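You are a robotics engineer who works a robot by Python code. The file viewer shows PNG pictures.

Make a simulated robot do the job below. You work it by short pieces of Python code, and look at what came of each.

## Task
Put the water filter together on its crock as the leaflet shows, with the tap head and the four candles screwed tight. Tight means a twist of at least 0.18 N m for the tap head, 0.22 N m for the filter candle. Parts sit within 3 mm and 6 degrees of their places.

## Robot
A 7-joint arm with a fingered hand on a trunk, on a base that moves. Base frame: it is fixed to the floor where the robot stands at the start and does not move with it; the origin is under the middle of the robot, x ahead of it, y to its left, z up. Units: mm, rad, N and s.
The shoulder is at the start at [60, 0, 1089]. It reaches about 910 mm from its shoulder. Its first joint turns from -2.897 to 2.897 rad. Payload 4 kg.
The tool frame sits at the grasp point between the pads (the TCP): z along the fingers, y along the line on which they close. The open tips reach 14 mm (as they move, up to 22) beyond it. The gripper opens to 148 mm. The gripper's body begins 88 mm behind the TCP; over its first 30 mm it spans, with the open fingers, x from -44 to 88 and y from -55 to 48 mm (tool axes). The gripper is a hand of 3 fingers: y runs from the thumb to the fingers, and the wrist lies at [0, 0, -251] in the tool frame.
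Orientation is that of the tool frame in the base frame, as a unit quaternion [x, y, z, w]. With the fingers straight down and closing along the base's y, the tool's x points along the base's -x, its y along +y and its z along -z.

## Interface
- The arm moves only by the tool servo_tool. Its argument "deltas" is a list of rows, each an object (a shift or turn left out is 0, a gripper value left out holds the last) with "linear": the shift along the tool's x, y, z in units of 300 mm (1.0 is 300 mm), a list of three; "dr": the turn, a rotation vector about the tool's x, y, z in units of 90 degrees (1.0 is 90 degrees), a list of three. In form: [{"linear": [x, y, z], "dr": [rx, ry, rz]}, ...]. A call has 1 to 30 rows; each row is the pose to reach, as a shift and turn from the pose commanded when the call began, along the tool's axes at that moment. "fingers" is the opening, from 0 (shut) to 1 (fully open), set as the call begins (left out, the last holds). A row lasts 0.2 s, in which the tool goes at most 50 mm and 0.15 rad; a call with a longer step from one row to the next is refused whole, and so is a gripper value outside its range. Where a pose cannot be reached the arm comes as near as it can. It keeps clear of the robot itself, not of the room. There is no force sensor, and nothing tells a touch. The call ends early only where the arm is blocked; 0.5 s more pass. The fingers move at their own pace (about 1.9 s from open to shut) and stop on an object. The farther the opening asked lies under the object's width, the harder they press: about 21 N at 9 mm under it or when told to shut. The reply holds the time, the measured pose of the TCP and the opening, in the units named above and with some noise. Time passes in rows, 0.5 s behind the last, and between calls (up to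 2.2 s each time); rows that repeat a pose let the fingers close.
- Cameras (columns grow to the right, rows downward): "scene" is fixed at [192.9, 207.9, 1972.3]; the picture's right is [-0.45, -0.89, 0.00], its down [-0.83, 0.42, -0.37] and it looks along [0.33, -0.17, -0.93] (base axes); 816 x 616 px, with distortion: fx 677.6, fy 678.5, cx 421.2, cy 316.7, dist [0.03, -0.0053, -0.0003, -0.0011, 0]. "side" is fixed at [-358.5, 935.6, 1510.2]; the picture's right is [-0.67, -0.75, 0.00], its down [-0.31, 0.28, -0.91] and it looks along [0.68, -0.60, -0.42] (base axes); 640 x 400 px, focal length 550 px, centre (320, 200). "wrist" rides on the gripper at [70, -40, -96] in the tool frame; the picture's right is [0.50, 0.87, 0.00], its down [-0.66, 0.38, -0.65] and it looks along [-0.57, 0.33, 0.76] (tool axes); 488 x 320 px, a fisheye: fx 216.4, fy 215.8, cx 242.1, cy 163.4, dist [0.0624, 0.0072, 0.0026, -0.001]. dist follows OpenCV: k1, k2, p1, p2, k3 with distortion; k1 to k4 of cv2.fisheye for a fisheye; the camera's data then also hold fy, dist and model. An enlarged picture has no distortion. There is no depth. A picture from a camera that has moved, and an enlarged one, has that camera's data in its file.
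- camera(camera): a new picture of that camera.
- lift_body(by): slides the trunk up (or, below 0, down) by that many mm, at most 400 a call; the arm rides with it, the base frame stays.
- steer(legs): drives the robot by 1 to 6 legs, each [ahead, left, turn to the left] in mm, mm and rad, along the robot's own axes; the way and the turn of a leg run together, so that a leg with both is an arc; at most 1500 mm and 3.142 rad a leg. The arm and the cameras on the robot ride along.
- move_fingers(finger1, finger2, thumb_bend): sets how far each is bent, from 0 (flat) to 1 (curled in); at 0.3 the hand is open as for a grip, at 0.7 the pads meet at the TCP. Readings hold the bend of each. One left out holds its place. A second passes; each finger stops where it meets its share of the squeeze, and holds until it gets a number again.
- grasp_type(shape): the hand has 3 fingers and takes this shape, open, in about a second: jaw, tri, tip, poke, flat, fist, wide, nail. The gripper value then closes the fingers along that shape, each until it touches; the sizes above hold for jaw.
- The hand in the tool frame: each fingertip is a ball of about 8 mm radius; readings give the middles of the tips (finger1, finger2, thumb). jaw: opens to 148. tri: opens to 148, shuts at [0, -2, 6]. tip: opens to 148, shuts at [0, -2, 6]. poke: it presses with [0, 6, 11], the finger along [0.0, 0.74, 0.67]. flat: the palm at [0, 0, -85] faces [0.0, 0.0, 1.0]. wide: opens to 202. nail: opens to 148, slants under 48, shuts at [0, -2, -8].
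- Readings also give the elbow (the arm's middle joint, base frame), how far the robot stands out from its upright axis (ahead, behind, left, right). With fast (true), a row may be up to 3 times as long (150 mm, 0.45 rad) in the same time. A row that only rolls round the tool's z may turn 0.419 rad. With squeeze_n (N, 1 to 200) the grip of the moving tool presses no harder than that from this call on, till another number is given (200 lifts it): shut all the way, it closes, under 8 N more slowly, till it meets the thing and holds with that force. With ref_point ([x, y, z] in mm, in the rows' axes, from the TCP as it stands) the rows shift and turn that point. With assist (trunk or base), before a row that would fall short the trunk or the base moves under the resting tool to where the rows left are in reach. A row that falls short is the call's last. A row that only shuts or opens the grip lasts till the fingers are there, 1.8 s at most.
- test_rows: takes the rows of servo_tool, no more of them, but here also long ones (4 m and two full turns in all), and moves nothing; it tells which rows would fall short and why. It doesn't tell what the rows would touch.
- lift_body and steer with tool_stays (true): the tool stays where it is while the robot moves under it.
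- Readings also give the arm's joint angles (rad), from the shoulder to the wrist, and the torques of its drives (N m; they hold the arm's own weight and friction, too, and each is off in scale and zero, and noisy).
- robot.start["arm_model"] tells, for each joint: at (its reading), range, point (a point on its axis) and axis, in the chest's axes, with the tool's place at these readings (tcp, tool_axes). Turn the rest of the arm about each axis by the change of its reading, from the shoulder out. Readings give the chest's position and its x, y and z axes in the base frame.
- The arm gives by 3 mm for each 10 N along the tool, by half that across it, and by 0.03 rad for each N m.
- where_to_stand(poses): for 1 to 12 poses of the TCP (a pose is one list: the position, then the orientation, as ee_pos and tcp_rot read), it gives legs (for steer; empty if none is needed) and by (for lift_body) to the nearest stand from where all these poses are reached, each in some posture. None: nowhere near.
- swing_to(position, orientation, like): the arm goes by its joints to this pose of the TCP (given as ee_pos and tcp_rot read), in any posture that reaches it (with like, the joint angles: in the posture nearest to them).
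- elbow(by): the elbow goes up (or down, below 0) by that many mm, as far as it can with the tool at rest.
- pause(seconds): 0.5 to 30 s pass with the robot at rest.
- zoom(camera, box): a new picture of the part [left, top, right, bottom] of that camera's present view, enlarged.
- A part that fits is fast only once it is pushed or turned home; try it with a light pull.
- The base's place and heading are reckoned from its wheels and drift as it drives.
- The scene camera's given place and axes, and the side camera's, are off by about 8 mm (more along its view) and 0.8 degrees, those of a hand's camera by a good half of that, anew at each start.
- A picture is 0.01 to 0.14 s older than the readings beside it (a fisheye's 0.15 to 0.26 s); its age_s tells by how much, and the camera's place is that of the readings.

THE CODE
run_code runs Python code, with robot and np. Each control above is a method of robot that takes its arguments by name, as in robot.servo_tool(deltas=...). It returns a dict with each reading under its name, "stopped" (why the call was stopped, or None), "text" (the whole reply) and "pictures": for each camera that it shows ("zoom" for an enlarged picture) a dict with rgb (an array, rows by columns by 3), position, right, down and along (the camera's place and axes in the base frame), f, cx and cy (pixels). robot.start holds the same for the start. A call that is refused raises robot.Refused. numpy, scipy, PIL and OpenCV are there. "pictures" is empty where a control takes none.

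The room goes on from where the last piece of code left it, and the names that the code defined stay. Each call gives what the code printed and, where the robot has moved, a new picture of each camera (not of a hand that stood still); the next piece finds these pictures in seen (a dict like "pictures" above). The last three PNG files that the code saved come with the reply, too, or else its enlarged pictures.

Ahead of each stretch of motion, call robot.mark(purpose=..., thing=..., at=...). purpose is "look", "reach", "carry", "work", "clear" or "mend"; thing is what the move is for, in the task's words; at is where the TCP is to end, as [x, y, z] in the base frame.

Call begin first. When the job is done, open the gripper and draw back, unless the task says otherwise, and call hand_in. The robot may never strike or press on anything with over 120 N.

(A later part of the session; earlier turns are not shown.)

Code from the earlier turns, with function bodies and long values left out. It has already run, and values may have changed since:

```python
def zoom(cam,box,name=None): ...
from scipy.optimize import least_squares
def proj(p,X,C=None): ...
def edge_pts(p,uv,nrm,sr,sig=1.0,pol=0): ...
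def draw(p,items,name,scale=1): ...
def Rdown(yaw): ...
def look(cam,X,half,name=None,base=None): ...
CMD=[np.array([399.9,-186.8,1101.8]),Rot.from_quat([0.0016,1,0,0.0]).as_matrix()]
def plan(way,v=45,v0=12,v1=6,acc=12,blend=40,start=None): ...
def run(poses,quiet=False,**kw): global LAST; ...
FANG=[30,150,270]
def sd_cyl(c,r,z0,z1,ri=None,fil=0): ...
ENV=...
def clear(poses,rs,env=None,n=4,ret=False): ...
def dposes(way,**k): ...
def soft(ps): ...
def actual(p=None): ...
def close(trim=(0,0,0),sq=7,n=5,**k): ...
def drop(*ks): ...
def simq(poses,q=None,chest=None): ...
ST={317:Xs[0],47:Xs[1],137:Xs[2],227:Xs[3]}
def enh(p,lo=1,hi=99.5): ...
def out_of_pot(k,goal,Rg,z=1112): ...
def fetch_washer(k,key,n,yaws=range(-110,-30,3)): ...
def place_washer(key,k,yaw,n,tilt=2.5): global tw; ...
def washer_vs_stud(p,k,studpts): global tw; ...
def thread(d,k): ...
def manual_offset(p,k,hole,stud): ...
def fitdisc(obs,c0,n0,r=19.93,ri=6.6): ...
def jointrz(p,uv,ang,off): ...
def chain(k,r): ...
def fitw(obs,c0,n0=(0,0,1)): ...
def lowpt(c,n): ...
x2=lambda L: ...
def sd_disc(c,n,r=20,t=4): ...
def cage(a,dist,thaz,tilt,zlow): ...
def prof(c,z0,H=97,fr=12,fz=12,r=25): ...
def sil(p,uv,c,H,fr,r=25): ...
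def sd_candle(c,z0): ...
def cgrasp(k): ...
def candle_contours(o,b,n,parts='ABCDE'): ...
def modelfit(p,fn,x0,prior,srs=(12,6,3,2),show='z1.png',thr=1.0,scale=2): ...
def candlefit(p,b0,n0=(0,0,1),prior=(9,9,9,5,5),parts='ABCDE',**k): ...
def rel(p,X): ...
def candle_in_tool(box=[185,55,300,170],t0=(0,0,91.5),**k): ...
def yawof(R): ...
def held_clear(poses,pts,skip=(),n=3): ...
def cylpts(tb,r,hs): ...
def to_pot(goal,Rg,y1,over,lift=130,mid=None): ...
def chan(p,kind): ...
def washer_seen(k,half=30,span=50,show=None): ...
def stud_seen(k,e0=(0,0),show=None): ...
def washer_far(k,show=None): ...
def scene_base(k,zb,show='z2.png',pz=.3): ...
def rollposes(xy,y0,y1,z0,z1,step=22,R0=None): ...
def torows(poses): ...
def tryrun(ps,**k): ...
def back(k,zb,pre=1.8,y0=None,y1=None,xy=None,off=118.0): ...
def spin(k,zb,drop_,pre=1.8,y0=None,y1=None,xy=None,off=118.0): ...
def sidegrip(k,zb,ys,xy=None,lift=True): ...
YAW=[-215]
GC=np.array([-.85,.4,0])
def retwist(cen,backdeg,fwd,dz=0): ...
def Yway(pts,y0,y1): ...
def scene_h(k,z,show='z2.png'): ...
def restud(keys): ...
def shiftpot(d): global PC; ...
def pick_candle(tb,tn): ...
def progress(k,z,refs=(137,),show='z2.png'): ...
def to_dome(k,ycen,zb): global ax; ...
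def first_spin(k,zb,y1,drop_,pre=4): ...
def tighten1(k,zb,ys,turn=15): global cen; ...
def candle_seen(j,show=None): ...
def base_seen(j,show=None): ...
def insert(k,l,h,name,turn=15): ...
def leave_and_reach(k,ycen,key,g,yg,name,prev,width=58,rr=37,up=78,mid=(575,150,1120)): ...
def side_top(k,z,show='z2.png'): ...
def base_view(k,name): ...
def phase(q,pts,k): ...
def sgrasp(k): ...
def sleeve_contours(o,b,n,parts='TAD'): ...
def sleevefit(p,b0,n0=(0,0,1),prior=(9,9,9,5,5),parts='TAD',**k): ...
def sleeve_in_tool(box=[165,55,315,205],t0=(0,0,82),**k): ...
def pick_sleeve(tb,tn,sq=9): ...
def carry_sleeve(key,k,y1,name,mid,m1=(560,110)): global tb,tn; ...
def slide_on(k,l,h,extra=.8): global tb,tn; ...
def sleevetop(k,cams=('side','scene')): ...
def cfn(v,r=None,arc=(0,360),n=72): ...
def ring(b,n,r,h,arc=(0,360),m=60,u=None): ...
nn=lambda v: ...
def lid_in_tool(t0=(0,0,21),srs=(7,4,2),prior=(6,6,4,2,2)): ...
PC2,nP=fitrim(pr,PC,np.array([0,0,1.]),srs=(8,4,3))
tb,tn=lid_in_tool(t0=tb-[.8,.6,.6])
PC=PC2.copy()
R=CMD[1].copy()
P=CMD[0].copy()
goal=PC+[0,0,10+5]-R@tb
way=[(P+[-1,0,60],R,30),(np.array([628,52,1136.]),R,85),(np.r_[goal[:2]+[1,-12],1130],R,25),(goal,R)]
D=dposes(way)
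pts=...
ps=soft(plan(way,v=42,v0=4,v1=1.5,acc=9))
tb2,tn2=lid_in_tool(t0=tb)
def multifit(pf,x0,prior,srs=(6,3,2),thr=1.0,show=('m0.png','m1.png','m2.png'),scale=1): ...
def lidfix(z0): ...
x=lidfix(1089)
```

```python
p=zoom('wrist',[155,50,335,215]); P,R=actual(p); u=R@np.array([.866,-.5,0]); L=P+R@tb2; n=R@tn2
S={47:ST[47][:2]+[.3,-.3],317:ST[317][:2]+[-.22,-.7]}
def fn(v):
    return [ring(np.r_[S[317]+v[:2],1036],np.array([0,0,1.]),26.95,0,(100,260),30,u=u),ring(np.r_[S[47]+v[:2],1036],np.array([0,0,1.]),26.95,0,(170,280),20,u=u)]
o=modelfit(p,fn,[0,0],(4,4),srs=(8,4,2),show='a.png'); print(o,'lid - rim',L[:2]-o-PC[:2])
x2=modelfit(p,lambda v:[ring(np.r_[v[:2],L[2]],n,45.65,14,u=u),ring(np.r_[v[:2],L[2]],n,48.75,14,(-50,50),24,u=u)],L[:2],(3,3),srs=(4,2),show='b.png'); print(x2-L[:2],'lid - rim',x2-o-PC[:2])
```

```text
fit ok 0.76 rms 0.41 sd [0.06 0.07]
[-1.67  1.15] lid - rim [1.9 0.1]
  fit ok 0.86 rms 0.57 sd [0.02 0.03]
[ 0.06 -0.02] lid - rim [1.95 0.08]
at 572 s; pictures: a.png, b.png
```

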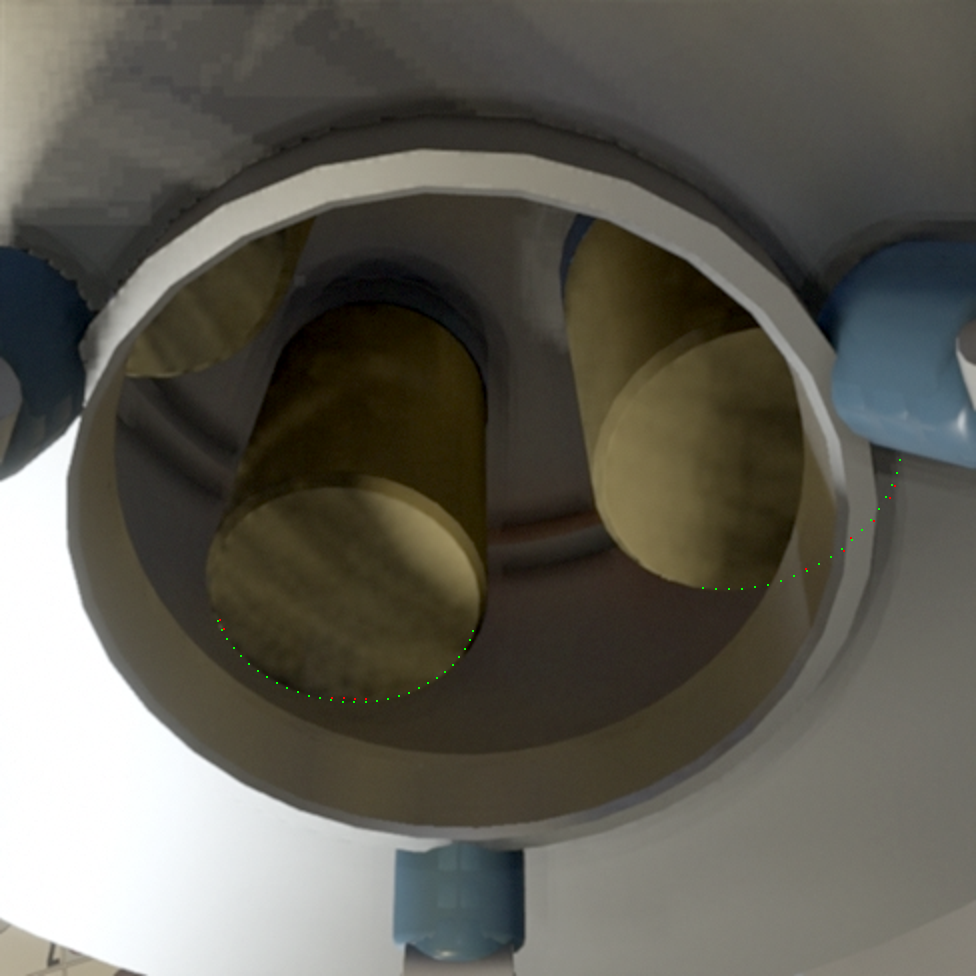

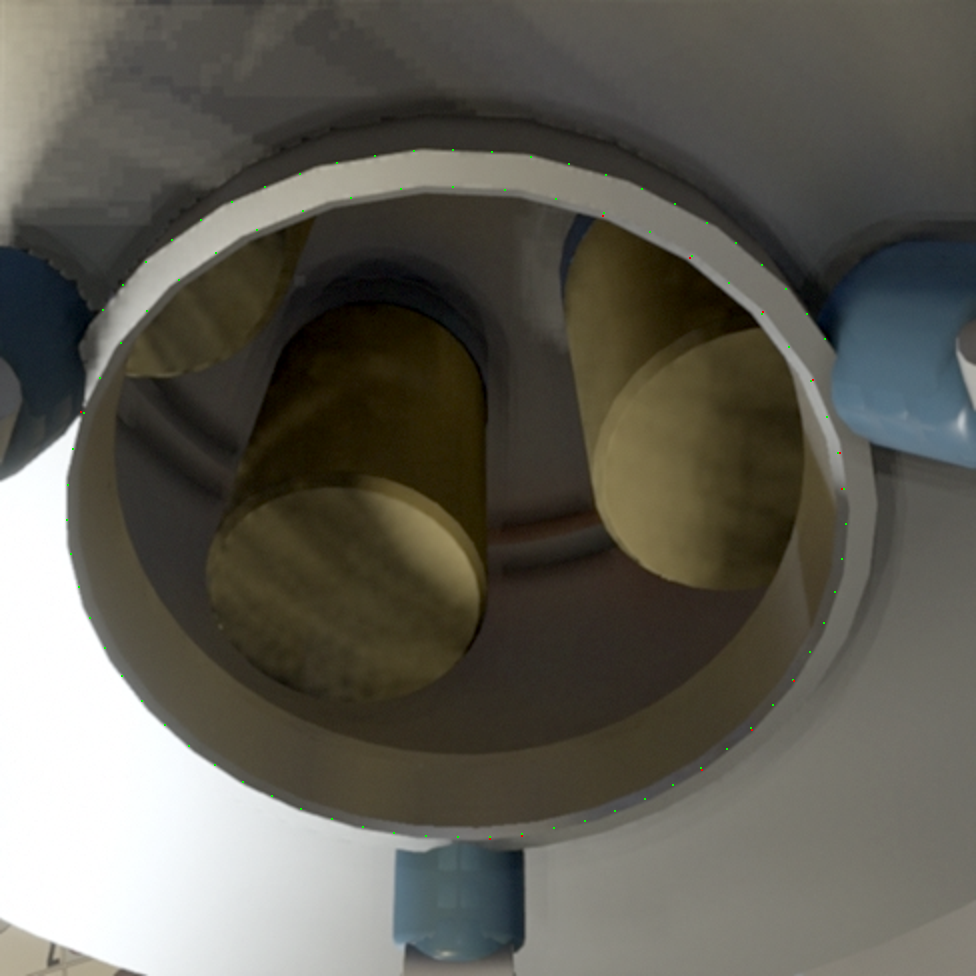

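```python
P0,R0=CMD[0].copy(),CMD[1].copy(); l=np.array([-1.95,-.3,0])
ps=[(P0+l*f+[0,0,z],R0) for f,z in [(.8,-.8),(1,-2.2),(1,-4.2),(1,-6.5),(1,-8.7),(1,-10.4),(1,-11.5),(1,-11.9)]]
run(ps)
x=lidfix(1077.4); print(x,x[:3]-PC)
tb3,tn3=lid_in_tool(t0=tb2)
```

```text
t 573.5 pos [ 607.4  355.4 1097.7] err [-0.27 -1.6   0.64] rot err deg [ 0.1  -0.05 -0.05] w 86.7 stop None
   q [-0.632, 0.62, 0.075, 1.227, -0.044, 1.293, 0.003] tau [0.47, -15.13, 0.31, -6.26, -0.09, 0.1, -0.02] chest z 1149.7
   tips [[43.8, 26.2, 5.3], [-45.3, 27.3, 6.0], [0.0, -50.6, 6.2]] bend [0.47, 0.46, 0.47]
  ok 0.97 rms 0.31  ok 0.93 rms 0.31
[ 609.01  356.89 1077.31    0.21    0.02] [-0.13  0.22  3.  ]
  fit ok 0.83 rms 0.37 sd [0.06 0.07 0.06 0.09 0.11]
lid top in tool [-0.19 -0.09 20.03] normal [ 0.  0. -1.] base [ 606.86  356.29 1078.5 ] TCP-CMD [-0.89 -0.56  1.47]
at 574 s; pictures: scene, wrist, side, m0.png, m1.png, z1.png
```

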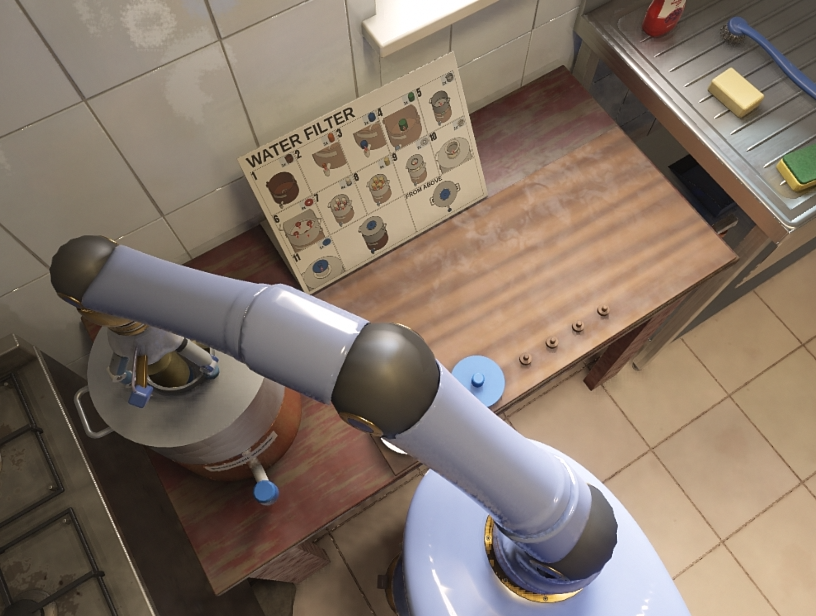

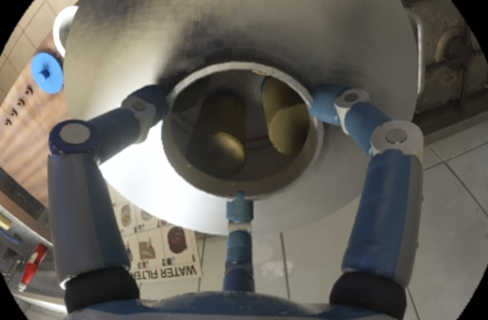

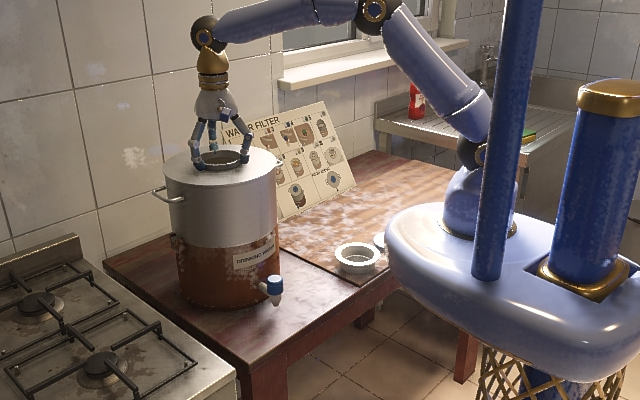

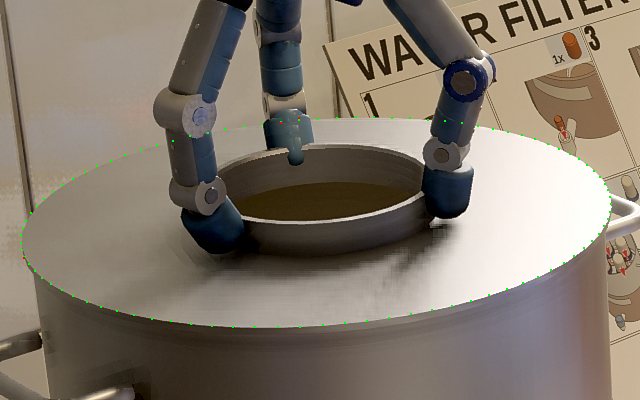

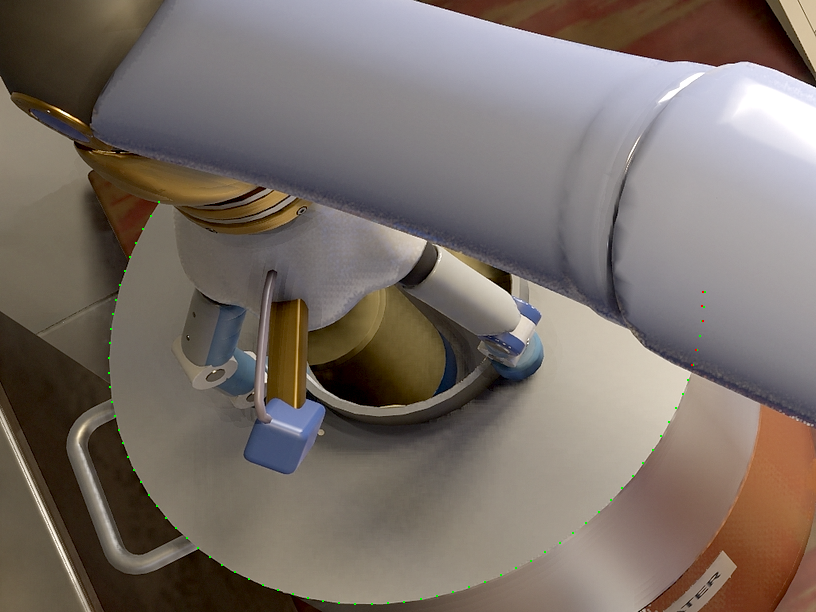

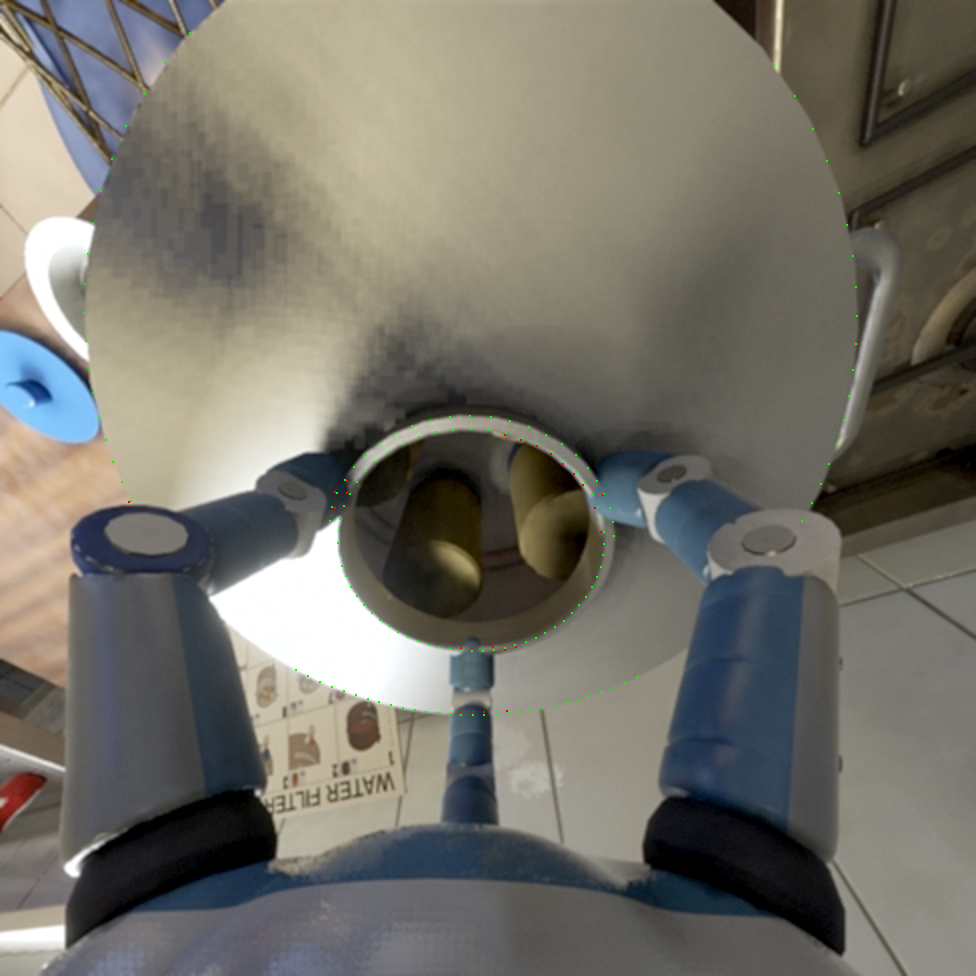

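```python
LIDC=x[:3].copy()
p=look('side',np.r_[446.7,91.2,805],42)
Z=np.array([0,0,1.]); S0=np.array([446.7,91.2,817.9])
az=np.degrees(np.arctan2(*(np.array(p['position'])-S0)[[1,0]])); print(az)
def fn(v):
    c=v[:3]
    return [ring(c,Z,v[3],0),ring(c,Z,v[4],0),ring(c,Z,v[3],-v[5],(az-60,az+60),20)]+[np.array([c+[v[6]*np.cos(np.radians(az+s*87.7)),v[6]*np.sin(np.radians(az+s*87.7)),-h] for h in np.linspace(21,28,6)]) for s in (-1,1)]
xs=modelfit(p,fn,[*S0,55,41,3,44],(.02,3,3,3,3,2,3),srs=(8,4,2),show='a.png'); print(xs)
```

```text
133.63871730605868
  fit ok 0.98 rms 0.31 sd [0.01 0.03 0.02 0.02 0.02 0.04 0.04]
[446.7   90.8  817.54  54.99  40.87   2.89  44.19]
at 574 s; pictures: a.png
```

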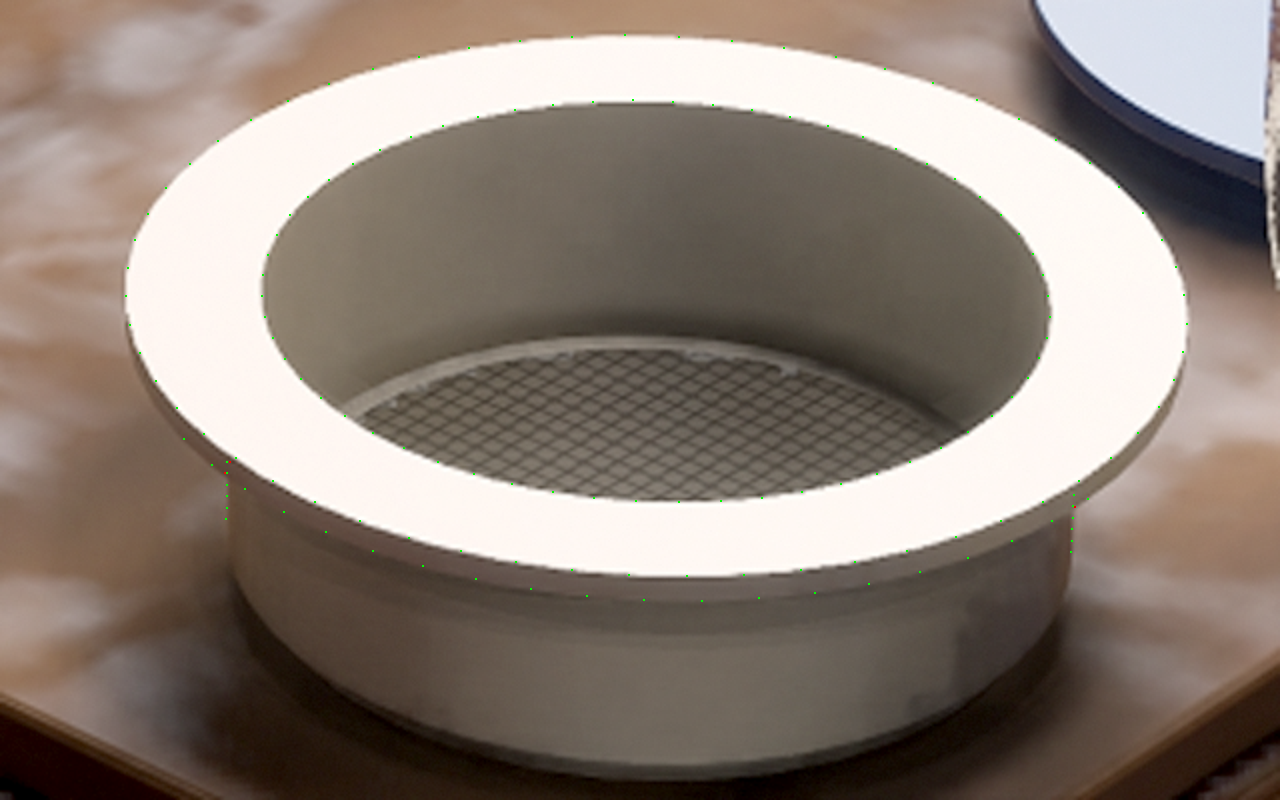

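```python
ENV['lid_on']=sd_cyl(LIDC,121,1074,LIDC[2]); ENV['collar_on']=sd_cyl(LIDC,48.75,1074,LIDC[2]+14)
STR=np.array([446.7,91.0,817.9]); P,R=CMD[0].copy(),CMD[1].copy()
def strainer_way(yg):
    g=STR+[0,0,-1.5+8]-Rdown(yg)@GC
    a=[(P+[0,0,.4],R),(P+[0,0,2],R),(P+[0,0,10],R)]
    sv=[CMD[0].copy(),CMD[1].copy()]; CMD[0],CMD[1]=a[-1][0].copy(),a[-1][1].copy()
    try:
        way=Yway([(P+[-2,-3,52],0,22),((505,165,1135),.55,70),(g+[14,10,190],.95,90),(g+[0,0,40],1,20)],-50,yg)+[(g,Rdown(yg))]
        o=clear(dposes(way),66.5,env={k:v for k,v in ENV.items() if k not in('tray',)},ret=True); print(o[:5])
        ps=soft(plan(way,v=46,v0=14,v1=2,acc=12))
    finally: CMD[0],CMD[1]=sv
    return g,a+ps
for yg in (-110,-130):
    g,ps=strainer_way(yg); print(len(ps)); Q=simq(ps); r=robot.test_rows(deltas=torows(ps)); print(r['text'])
```

```text
[(2.9, 'strainer', 'f1d', 60), (10.1, 'collar_on', 'f1d', 0), (11.4, 'lid_on', 'f0d', 0), (24.5, 'cap', 'f1d', 60), (35.2, 'pot2', 'f0d', 26)]
20
q min [-0.63  0.01 -0.15  1.17 -0.04  0.03  0.  ] 
q max [-0.29  0.64  0.07  2.5   0.14  1.39  0.56  0.  ] 
max step [0.05 0.13 0.04 0.21 0.04 0.17 0.09]
every row is in reach
fingertips at the last pose, as now bent (base frame): [[486.0, 124.0, 818.0], [457.0, 40.0, 818.0], [399.0, 109.0, 818.0]]
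[(2.9, 'strainer', 'f1d', 60), (10.1, 'collar_on', 'f1d', 0), (11.4, 'lid_on', 'f0d', 0), (28.0, 'cap', 'f1d', 60), (38.2, 'pot2', 'f0d', 26)]
22
q min [-0.63  0.01 -0.17  1.17 -0.04  0.03  0.  ] 
q max [-0.29  0.64  0.07  2.5   0.17  1.4   0.89  0.  ] 
max step [0.05 0.12 0.05 0.17 0.05 0.17 0.1 ]
every row is in reach
fingertips at the last pose, as now bent (base frame): [[495.0, 108.0, 818.0], [439.0, 39.0, 818.0], [408.0, 124.0, 818.0]]
at 574 s; pictures: scene, wrist, side
```

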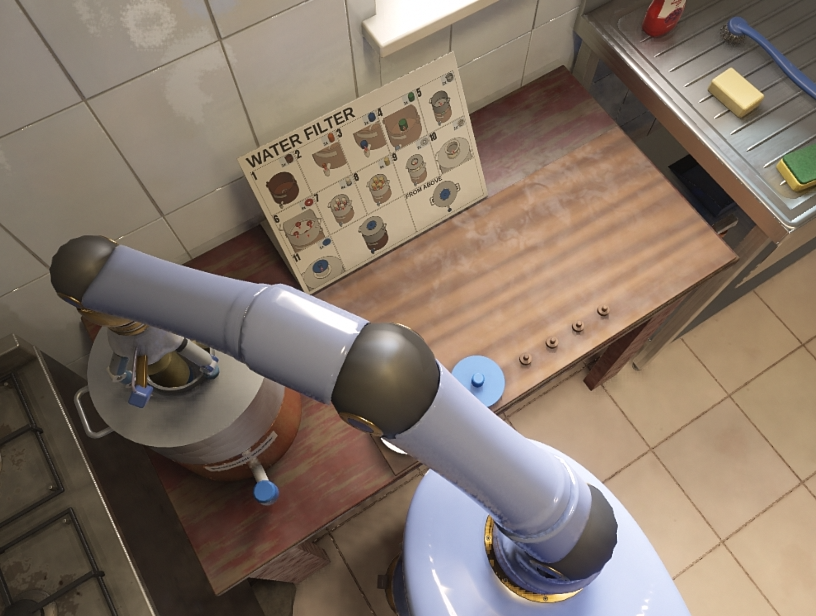

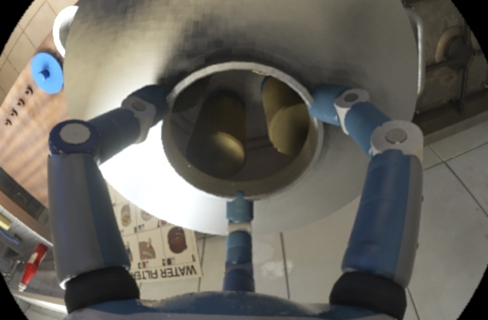

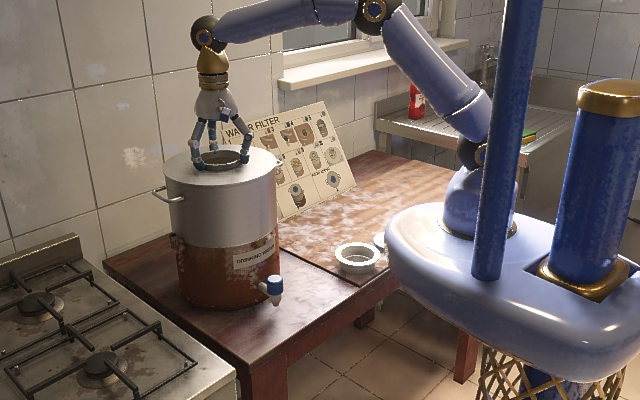

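```python
yg=-120; g,ps=strainer_way(yg); print(len(ps))
robot.mark(purpose='reach',thing='strainer',at=g.round().tolist())
run(ps,fingers=120/148,squeeze_n=14); YAW[0]=yg
def strainer_in_tool(t0=(0,0,6.5),srs=(8,4,2),prior=(6,6,4,2,2)):
    p=zoom('wrist',[125,10,355,240]); P,R=actual(p); b0=P+R@np.array(t0); u=R@np.array([.866,-.5,0])
    fn=lambda v:[ring(v[:3],nn(v),40.9,0,u=u),ring(v[:3],nn(v),55,0,(80,165),18,u=u),ring(v[:3],nn(v),55,0,(195,280),18,u=u),ring(v[:3],nn(v),55,-3,(-25,25),10,u=u)]
    x=modelfit(p,fn,[*b0,0,0],prior,srs=srs); tb=R.T@(x[:3]-P); tn=R.T@nn(x)
    print('strainer top in tool',tb.round(2),'tilt',np.degrees(tn[:2]).round(2),'base',x[:3].round(2),'TCP-CMD',P-CMD[0]); return tb,tn
tb,tn=strainer_in_tool()
look('side',STR,55,'s.png')
```

```text
[(2.9, 'strainer', 'f1d', 60), (10.1, 'collar_on', 'f1d', 0), (11.4, 'lid_on', 'f0d', 0), (24.7, 'cap', 'f1d', 60), (36.2, 'pot2', 'f0d', 26)]
21
t 579.3 pos [445.3  92.1 824.6] err [-1.48  0.16  0.2 ] rot err deg [0.1  0.06 0.26] w 118.7 stop None
   q [-0.288, 0.641, -0.005, 2.473, 0.166, 0.03, 0.635] tau [0.2, -11.39, 0.23, -1.41, -0.06, 0.1, -0.02] chest z 1149.6
   tips [[59.0, 34.4, 6.3], [-58.8, 34.5, 6.4], [-0.3, -68.2, 5.9]] bend [0.38, 0.37, 0.38]
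  fit ok 0.90 rms 0.23 sd [0.04 0.05 0.07 0.15 0.16]
strainer top in tool [-0.45  0.77  6.3 ] tilt [-0.05 -0.1 ] base [444.74  92.27 818.53] TCP-CMD [-2.47  1.11  0.43]
at 579 s; pictures: scene, wrist, side, z1.png, s.png
```

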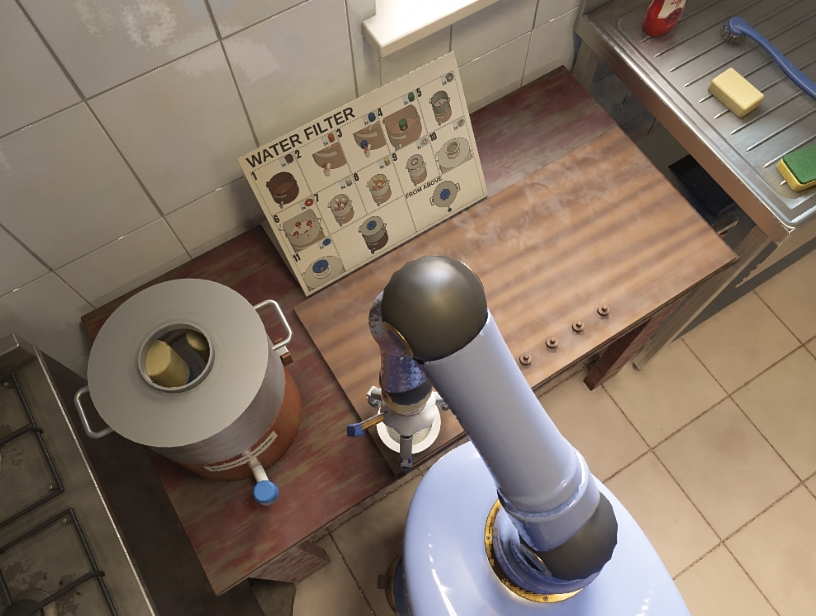

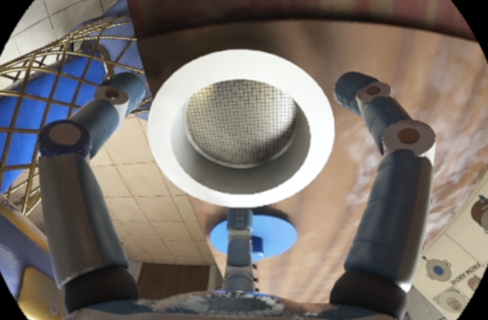

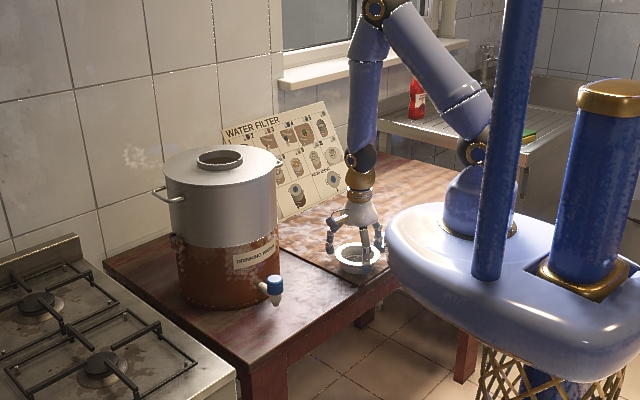

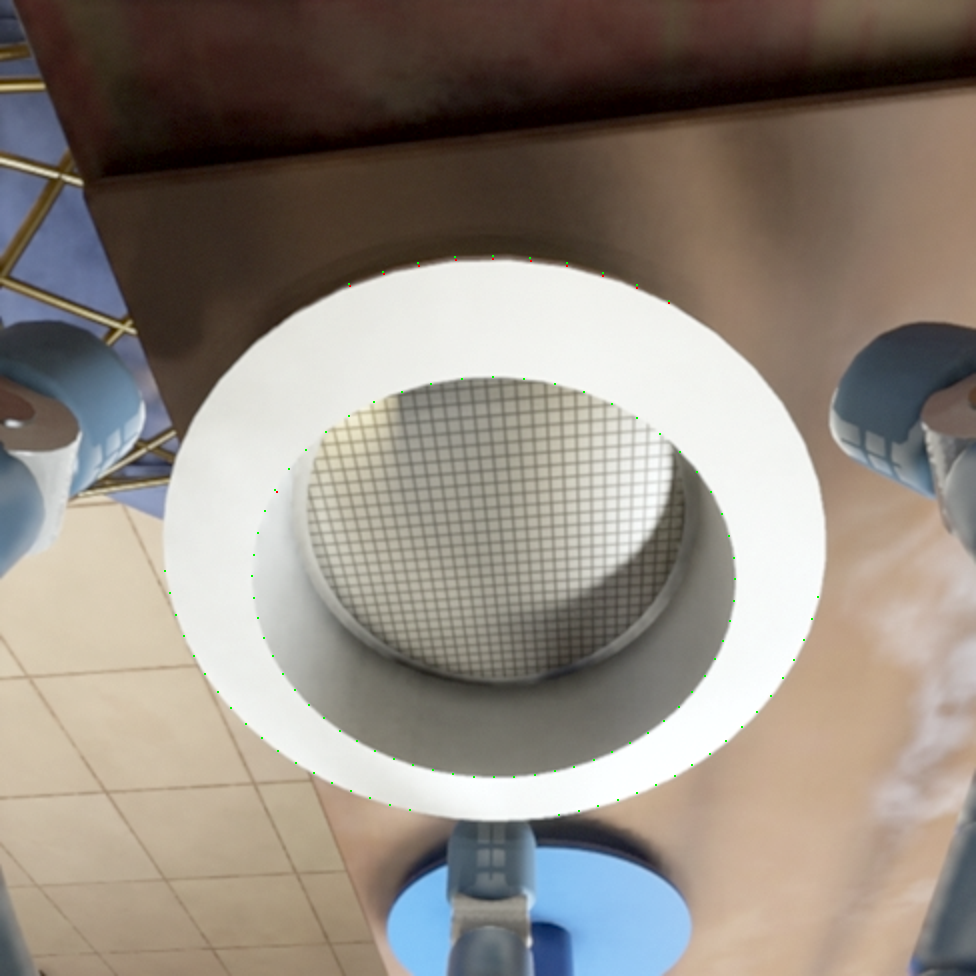

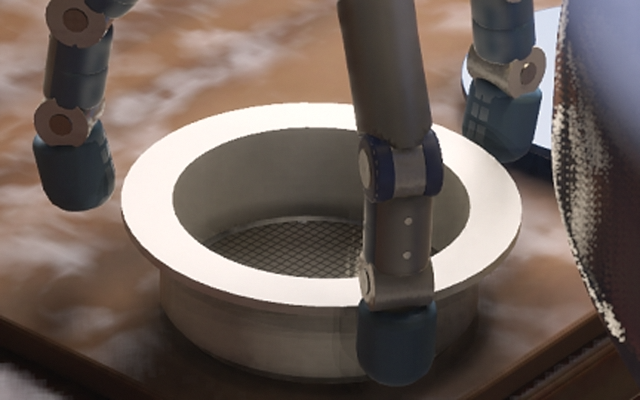

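```python
close(CMD[1]@np.r_[(tb[:2]-[-.3,-.1])*.9,0],8,3)
tb,tn=strainer_in_tool(t0=(-.3,-.1,6))
look('side',STR,55,'s.png')
x=lidfix(1077.4); print(x,x[:3]-PC)
a=look('side',LIDC+[0,0,14],40); b=look('scene',LIDC+[0,0,14],60)
col=lambda v:[ring(v[:3],Z,45.65,0),ring(v[:3],Z,48.75,0)]
xc=multifit([(a,col),(b,col)],LIDC+[0,0,14],(4,4,4),srs=(5,3,2),show=(None,'m1.png')); print('collar top',xc)
```

```text
t 580.8 pos [446.3  92.5 825. ] err [-1.09  1.07  0.6 ] rot err deg [0.1  0.06 0.26] w 94.1 stop None
   q [-0.286, 0.641, -0.005, 2.47, 0.164, 0.033, 0.635] tau [0.01, -10.98, 0.12, -1.34, -0.02, -0.01, -0.01] chest z 1149.6
   tips [[44.9, 27.6, 5.8], [-45.5, 25.8, 5.8], [0.1, -58.2, 5.6]] bend [0.46, 0.46, 0.43]
  fit ok 0.62 rms 0.55 sd [0.07 0.06 0.11 0.25 0.29]
strainer top in tool [-0.47 -0.06  4.51] tilt [-4.49  1.8 ] base [445.35  91.85 820.16] TCP-CMD [-1.74  0.79  0.27]
  ok 0.96 rms 0.23  ok 1.00 rms 0.23
[ 609.02  356.83 1077.3     0.21    0.02] [-0.12  0.17  2.99]
  ok 0.93 rms 0.45  ok 0.72 rms 0.54
collar top [ 609.12  356.79 1091.09]
at 581 s; pictures: scene, wrist, side, s.png, m0.png, m1.png
```

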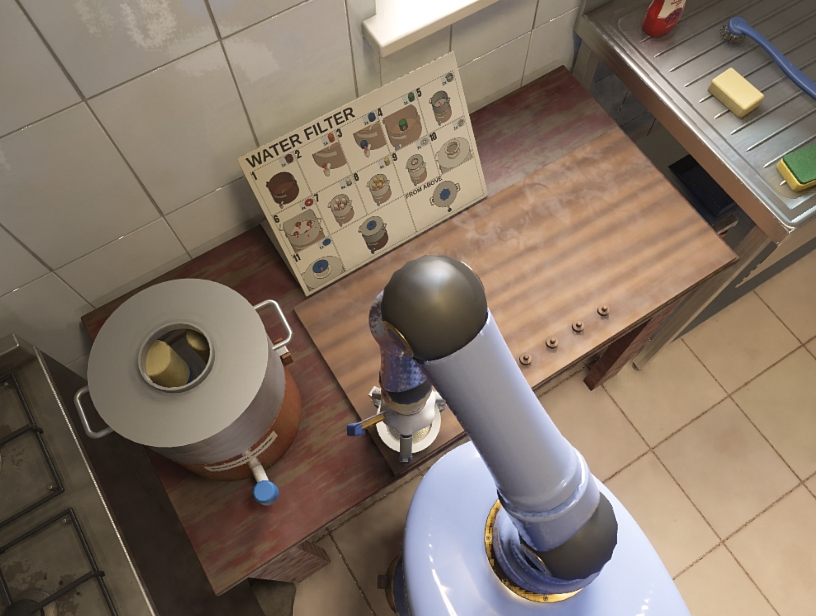

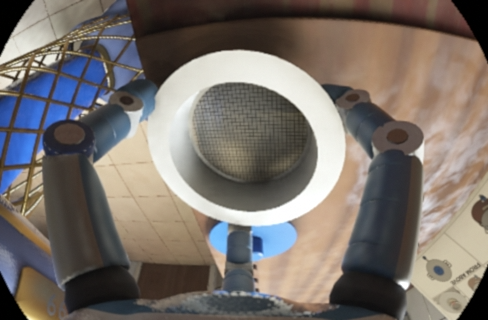

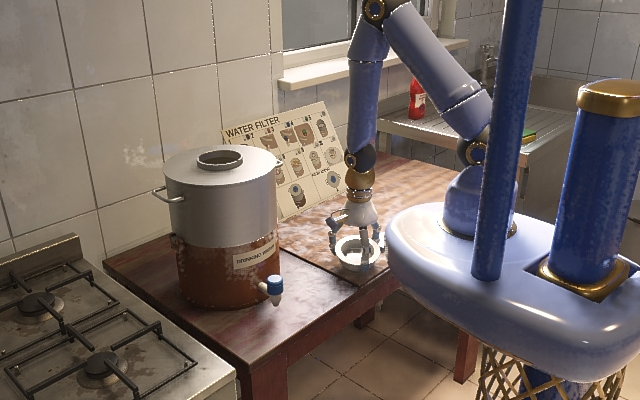

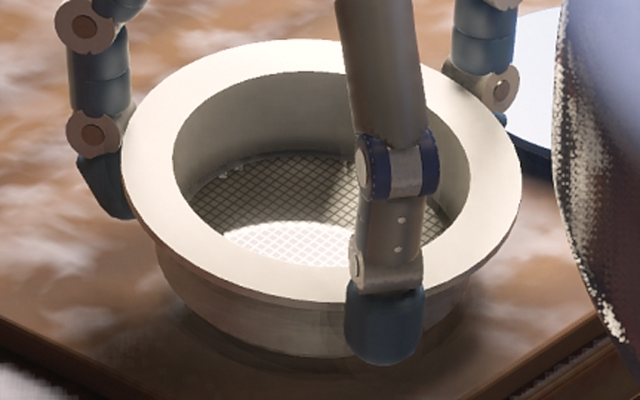

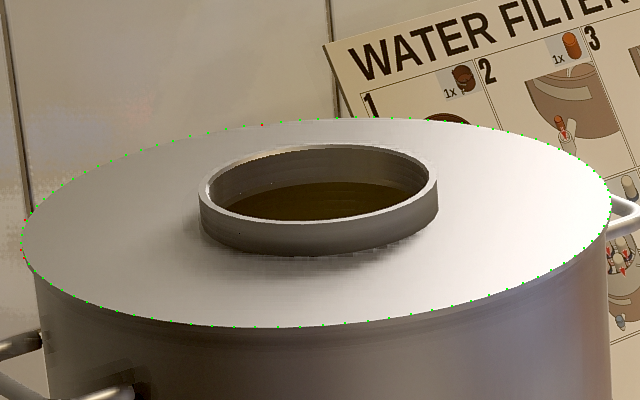

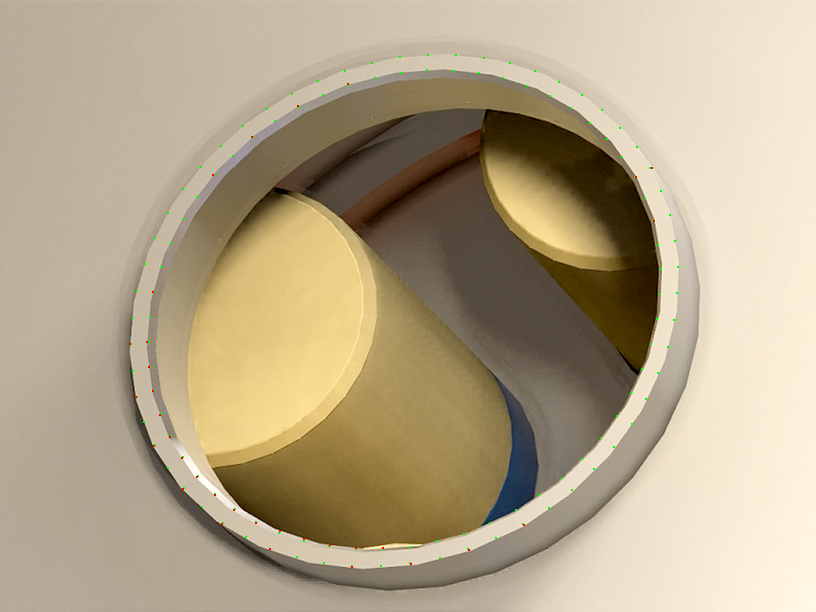

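```python
pw=zoom('wrist',[125,10,365,250]); ps_=look('side',STR+[0,0,5],50); P,R=actual(pw); u=R@np.array([.866,-.5,0])
fw=lambda v:[ring(v[:3],nn(v),40.9,0,u=u),ring(v[:3],nn(v),55,0,(80,280),36,u=u)]
fs=lambda v:[ring(v[:3],nn(v),40.9,0),ring(v[:3],nn(v),55,0)]
th=R@np.array([0,-1,0])
x=multifit([(pw,fw)],[*(P+R@[0,0,-4]),*(20*th[:2])],(6,6,8,9,9),srs=(16,10,5,2),show=('m0.png',),scale=2); print(x,R.T@(x[:3]-P),R.T@nn(x))
x2=multifit([(ps_,fs)],x,(2,2,8,9,9),srs=(10,5,2),show=('m1.png',),scale=2); print(x2)
for k,a in enumerate(FANG):
    d=R@np.array([np.cos(np.radians(a)),np.sin(np.radians(a)),0]); n=nn(x); d=d-(d@n)*n; e=x[:3]+55*d/np.linalg.norm(d)-1.5*n; print(k,(R.T@(e-P)).round(1))
zoom('wrist',[95,55,185,145],'w.png')
```

```text
ok 0.99 rms 0.19
[445.64  92.69 829.79 -16.84   9.37] [ 0.4  -0.26 -5.12] [-0.   -0.19 -0.98]
  ok 0.92 rms 0.28
[448.26  89.76 827.38 -16.63   9.74]
0 [48.3 26.6 -9. ]
1 [-47.4  26.6  -8.8]
2 [  0.4 -53.9   6.9]
at 581 s; pictures: m0.png, m1.png, w.png
```

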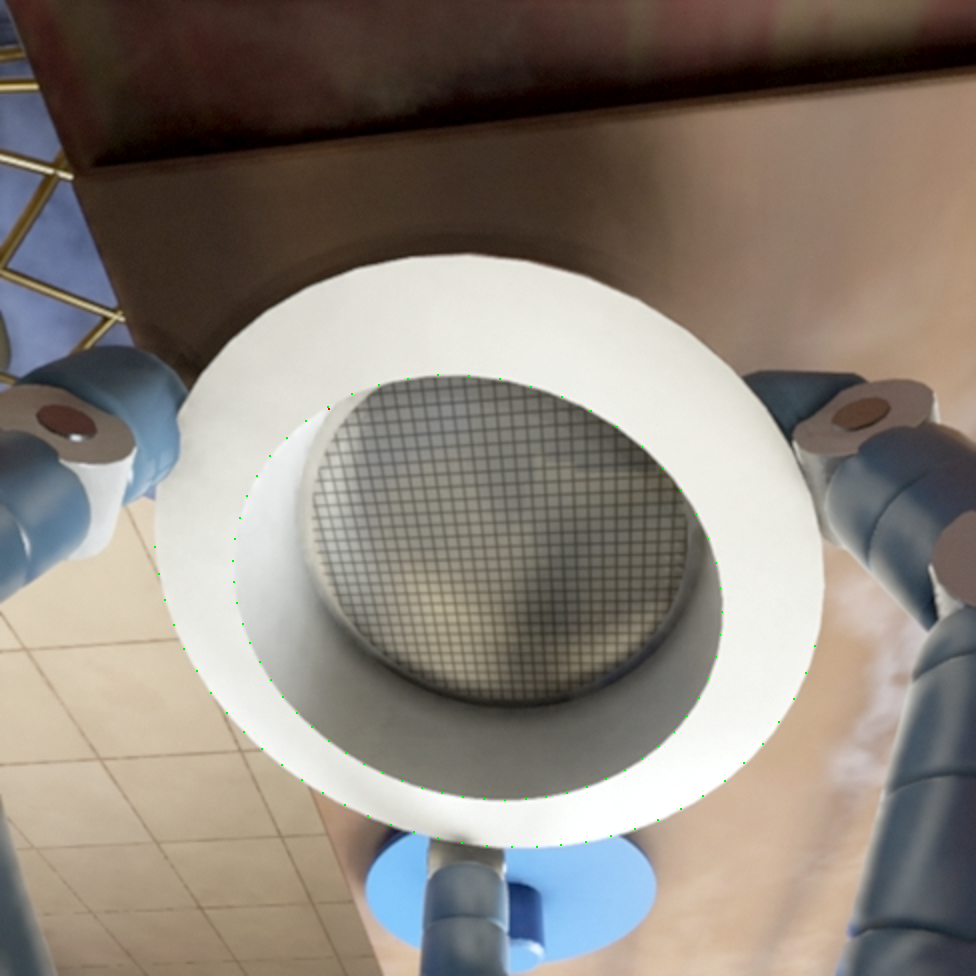

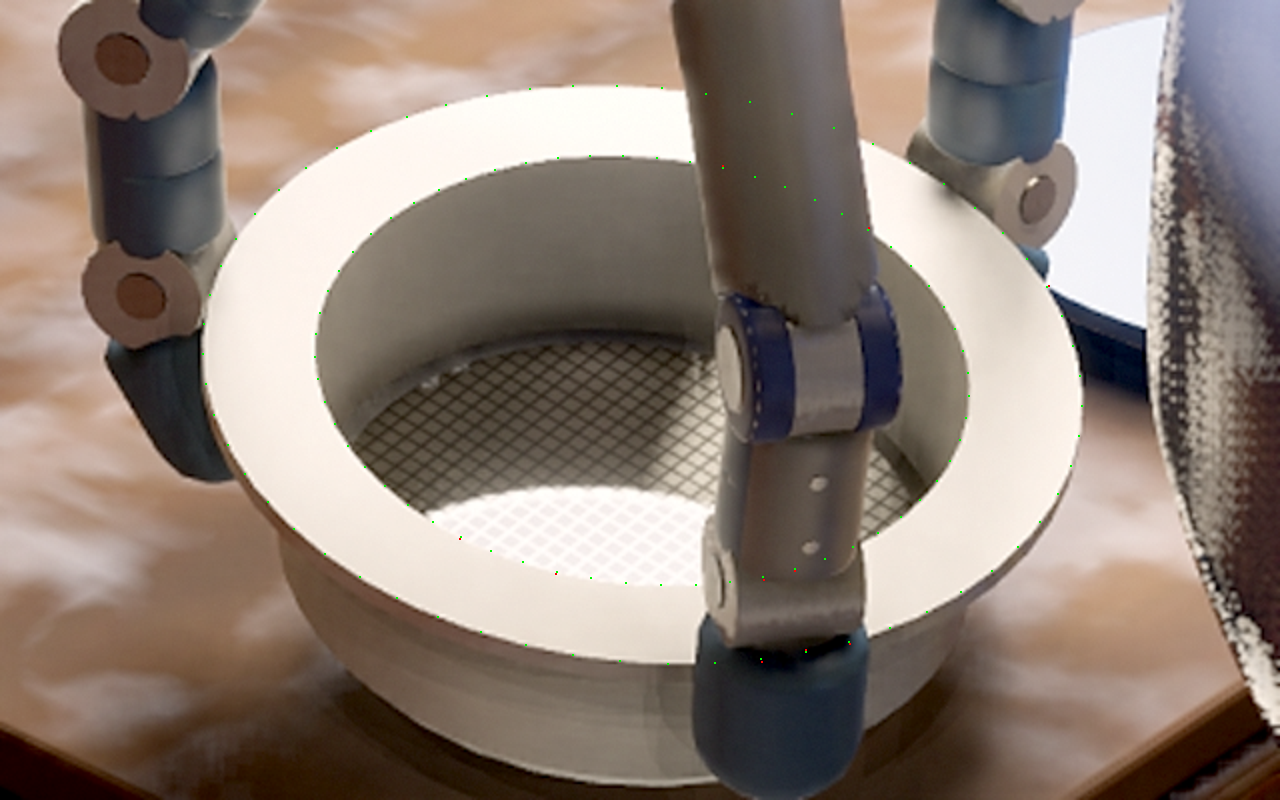

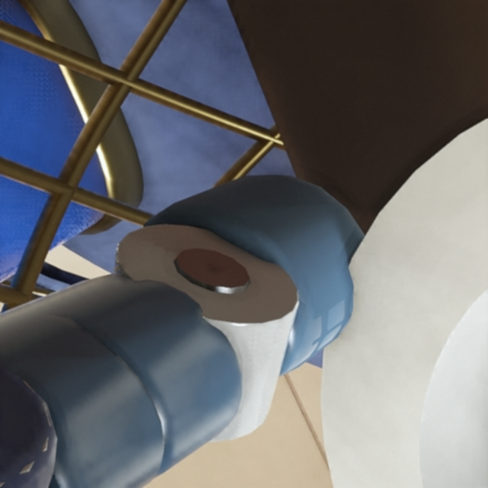

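```python
P,R=CMD[0].copy(),CMD[1].copy()
robot.mark(purpose='mend',thing='strainer',at=(P+[0,0,2.6]).round().tolist())
run([(P,R),(P+[0,0,2],R),(P+[0,0,2.6],R)],fingers=120/148,squeeze_n=8)
tb,tn=strainer_in_tool(t0=(0,0,9),srs=(20,12,6,3,2),prior=(9,9,3,1,1))
look('side',STR,55,'s.png')
```

```text
t 583.0 pos [446.6  91.  826.5] err [-0.79 -0.43 -0.5 ] rot err deg [0.04 0.16 0.26] w 119.1 stop None
   q [-0.288, 0.63, -0.009, 2.471, 0.164, 0.044, 0.634] tau [0.45, -11.2, 0.07, -1.55, -0.06, 0.07, -0.04] chest z 1149.6
   tips [[59.3, 34.2, 6.4], [-59.3, 34.2, 6.2], [0.4, -69.0, 5.8]] bend [0.38, 0.38, 0.38]
  fit ok 0.91 rms 0.26 sd [0.04 0.05 0.06 0.15 0.15]
strainer top in tool [ 0.15 -4.6   7.98] tilt [-0.06 -0.12] base [441.58  93.22 819.13] TCP-CMD [-1.87 -0.64  0.1 ]
at 583 s; pictures: scene, wrist, side, z1.png, s.png
```

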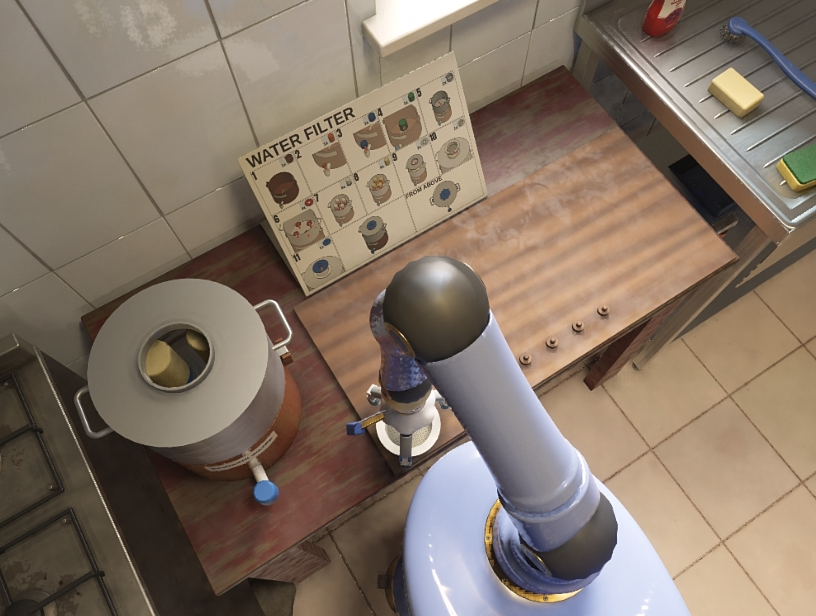

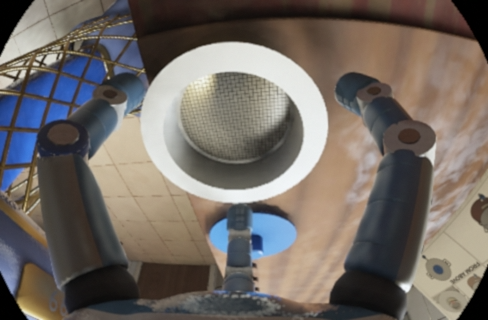

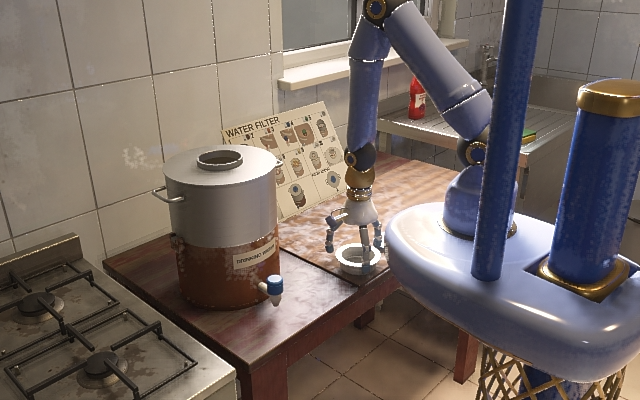

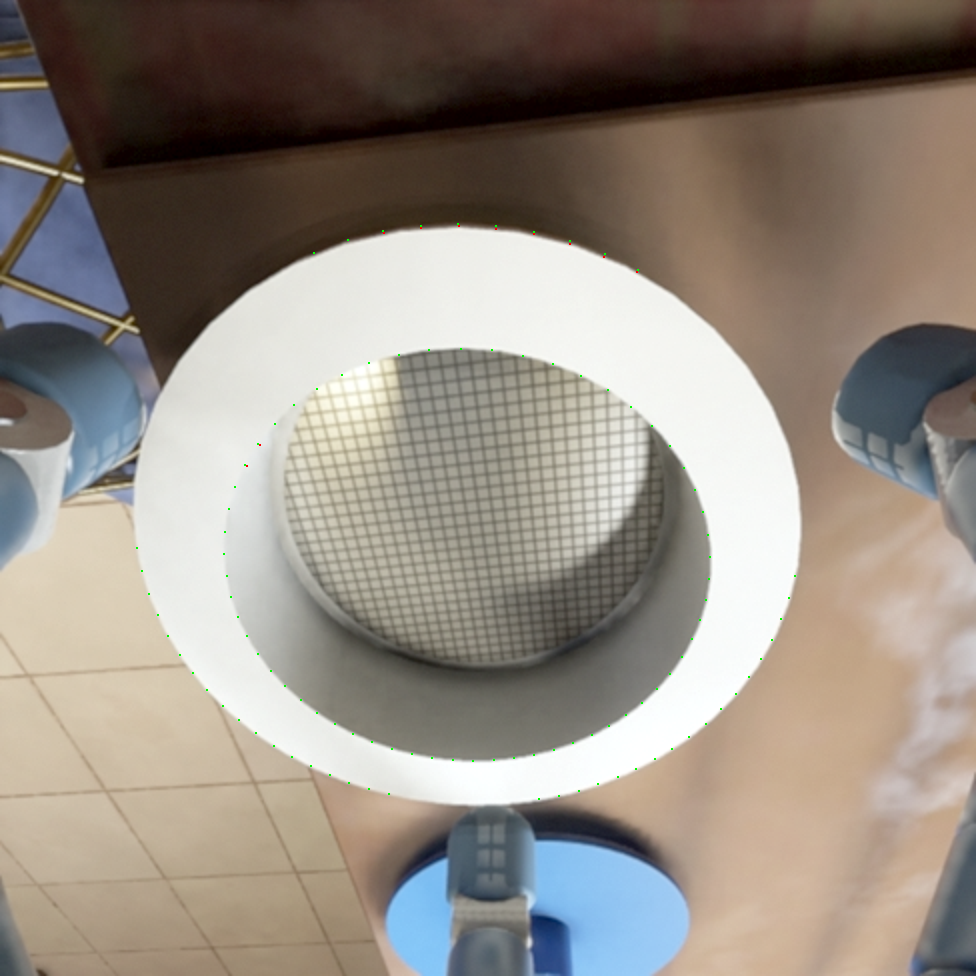

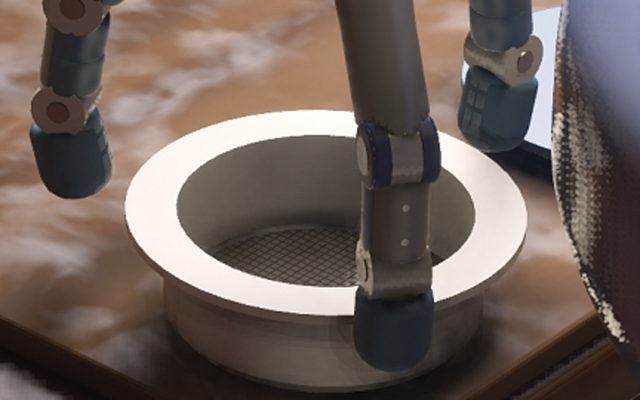

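```python
P,R=CMD[0].copy(),CMD[1].copy()
ps_=look('side',STR,55); xs=multifit([(ps_,lambda v:[ring(v[:3],Z,40.9,0),ring(v[:3],Z,55,0)])],[442.7,93,817.9],(4,4,.02),srs=(8,4,2),show=None); print(xs)
Pt=xs-R@tb; print('TCP by side',Pt-P)
d=R@np.array([np.cos(np.radians(30)),np.sin(np.radians(30)),0])
p=look('side',Pt+70*d,24)
items=[]
for z in (-10,-5,0,5,10,15,20):
    items.append((np.array([Pt+r*d-[0,0,z] for r in np.arange(55,86,1.)]),(0,255,0) if z==10 else (255,255,0)))
for r in (60,70,80): items.append((np.array([Pt+r*d-[0,0,z] for z in np.arange(-12,24,1.)]),(255,0,255)))
draw(enh(p),items,'a.png',2)
```

```text
ok 0.92 rms 0.34
[442.49  93.48 817.9 ]
TCP by side [-0.99 -0.38 -1.12]
at 583 s; pictures: a.png
```

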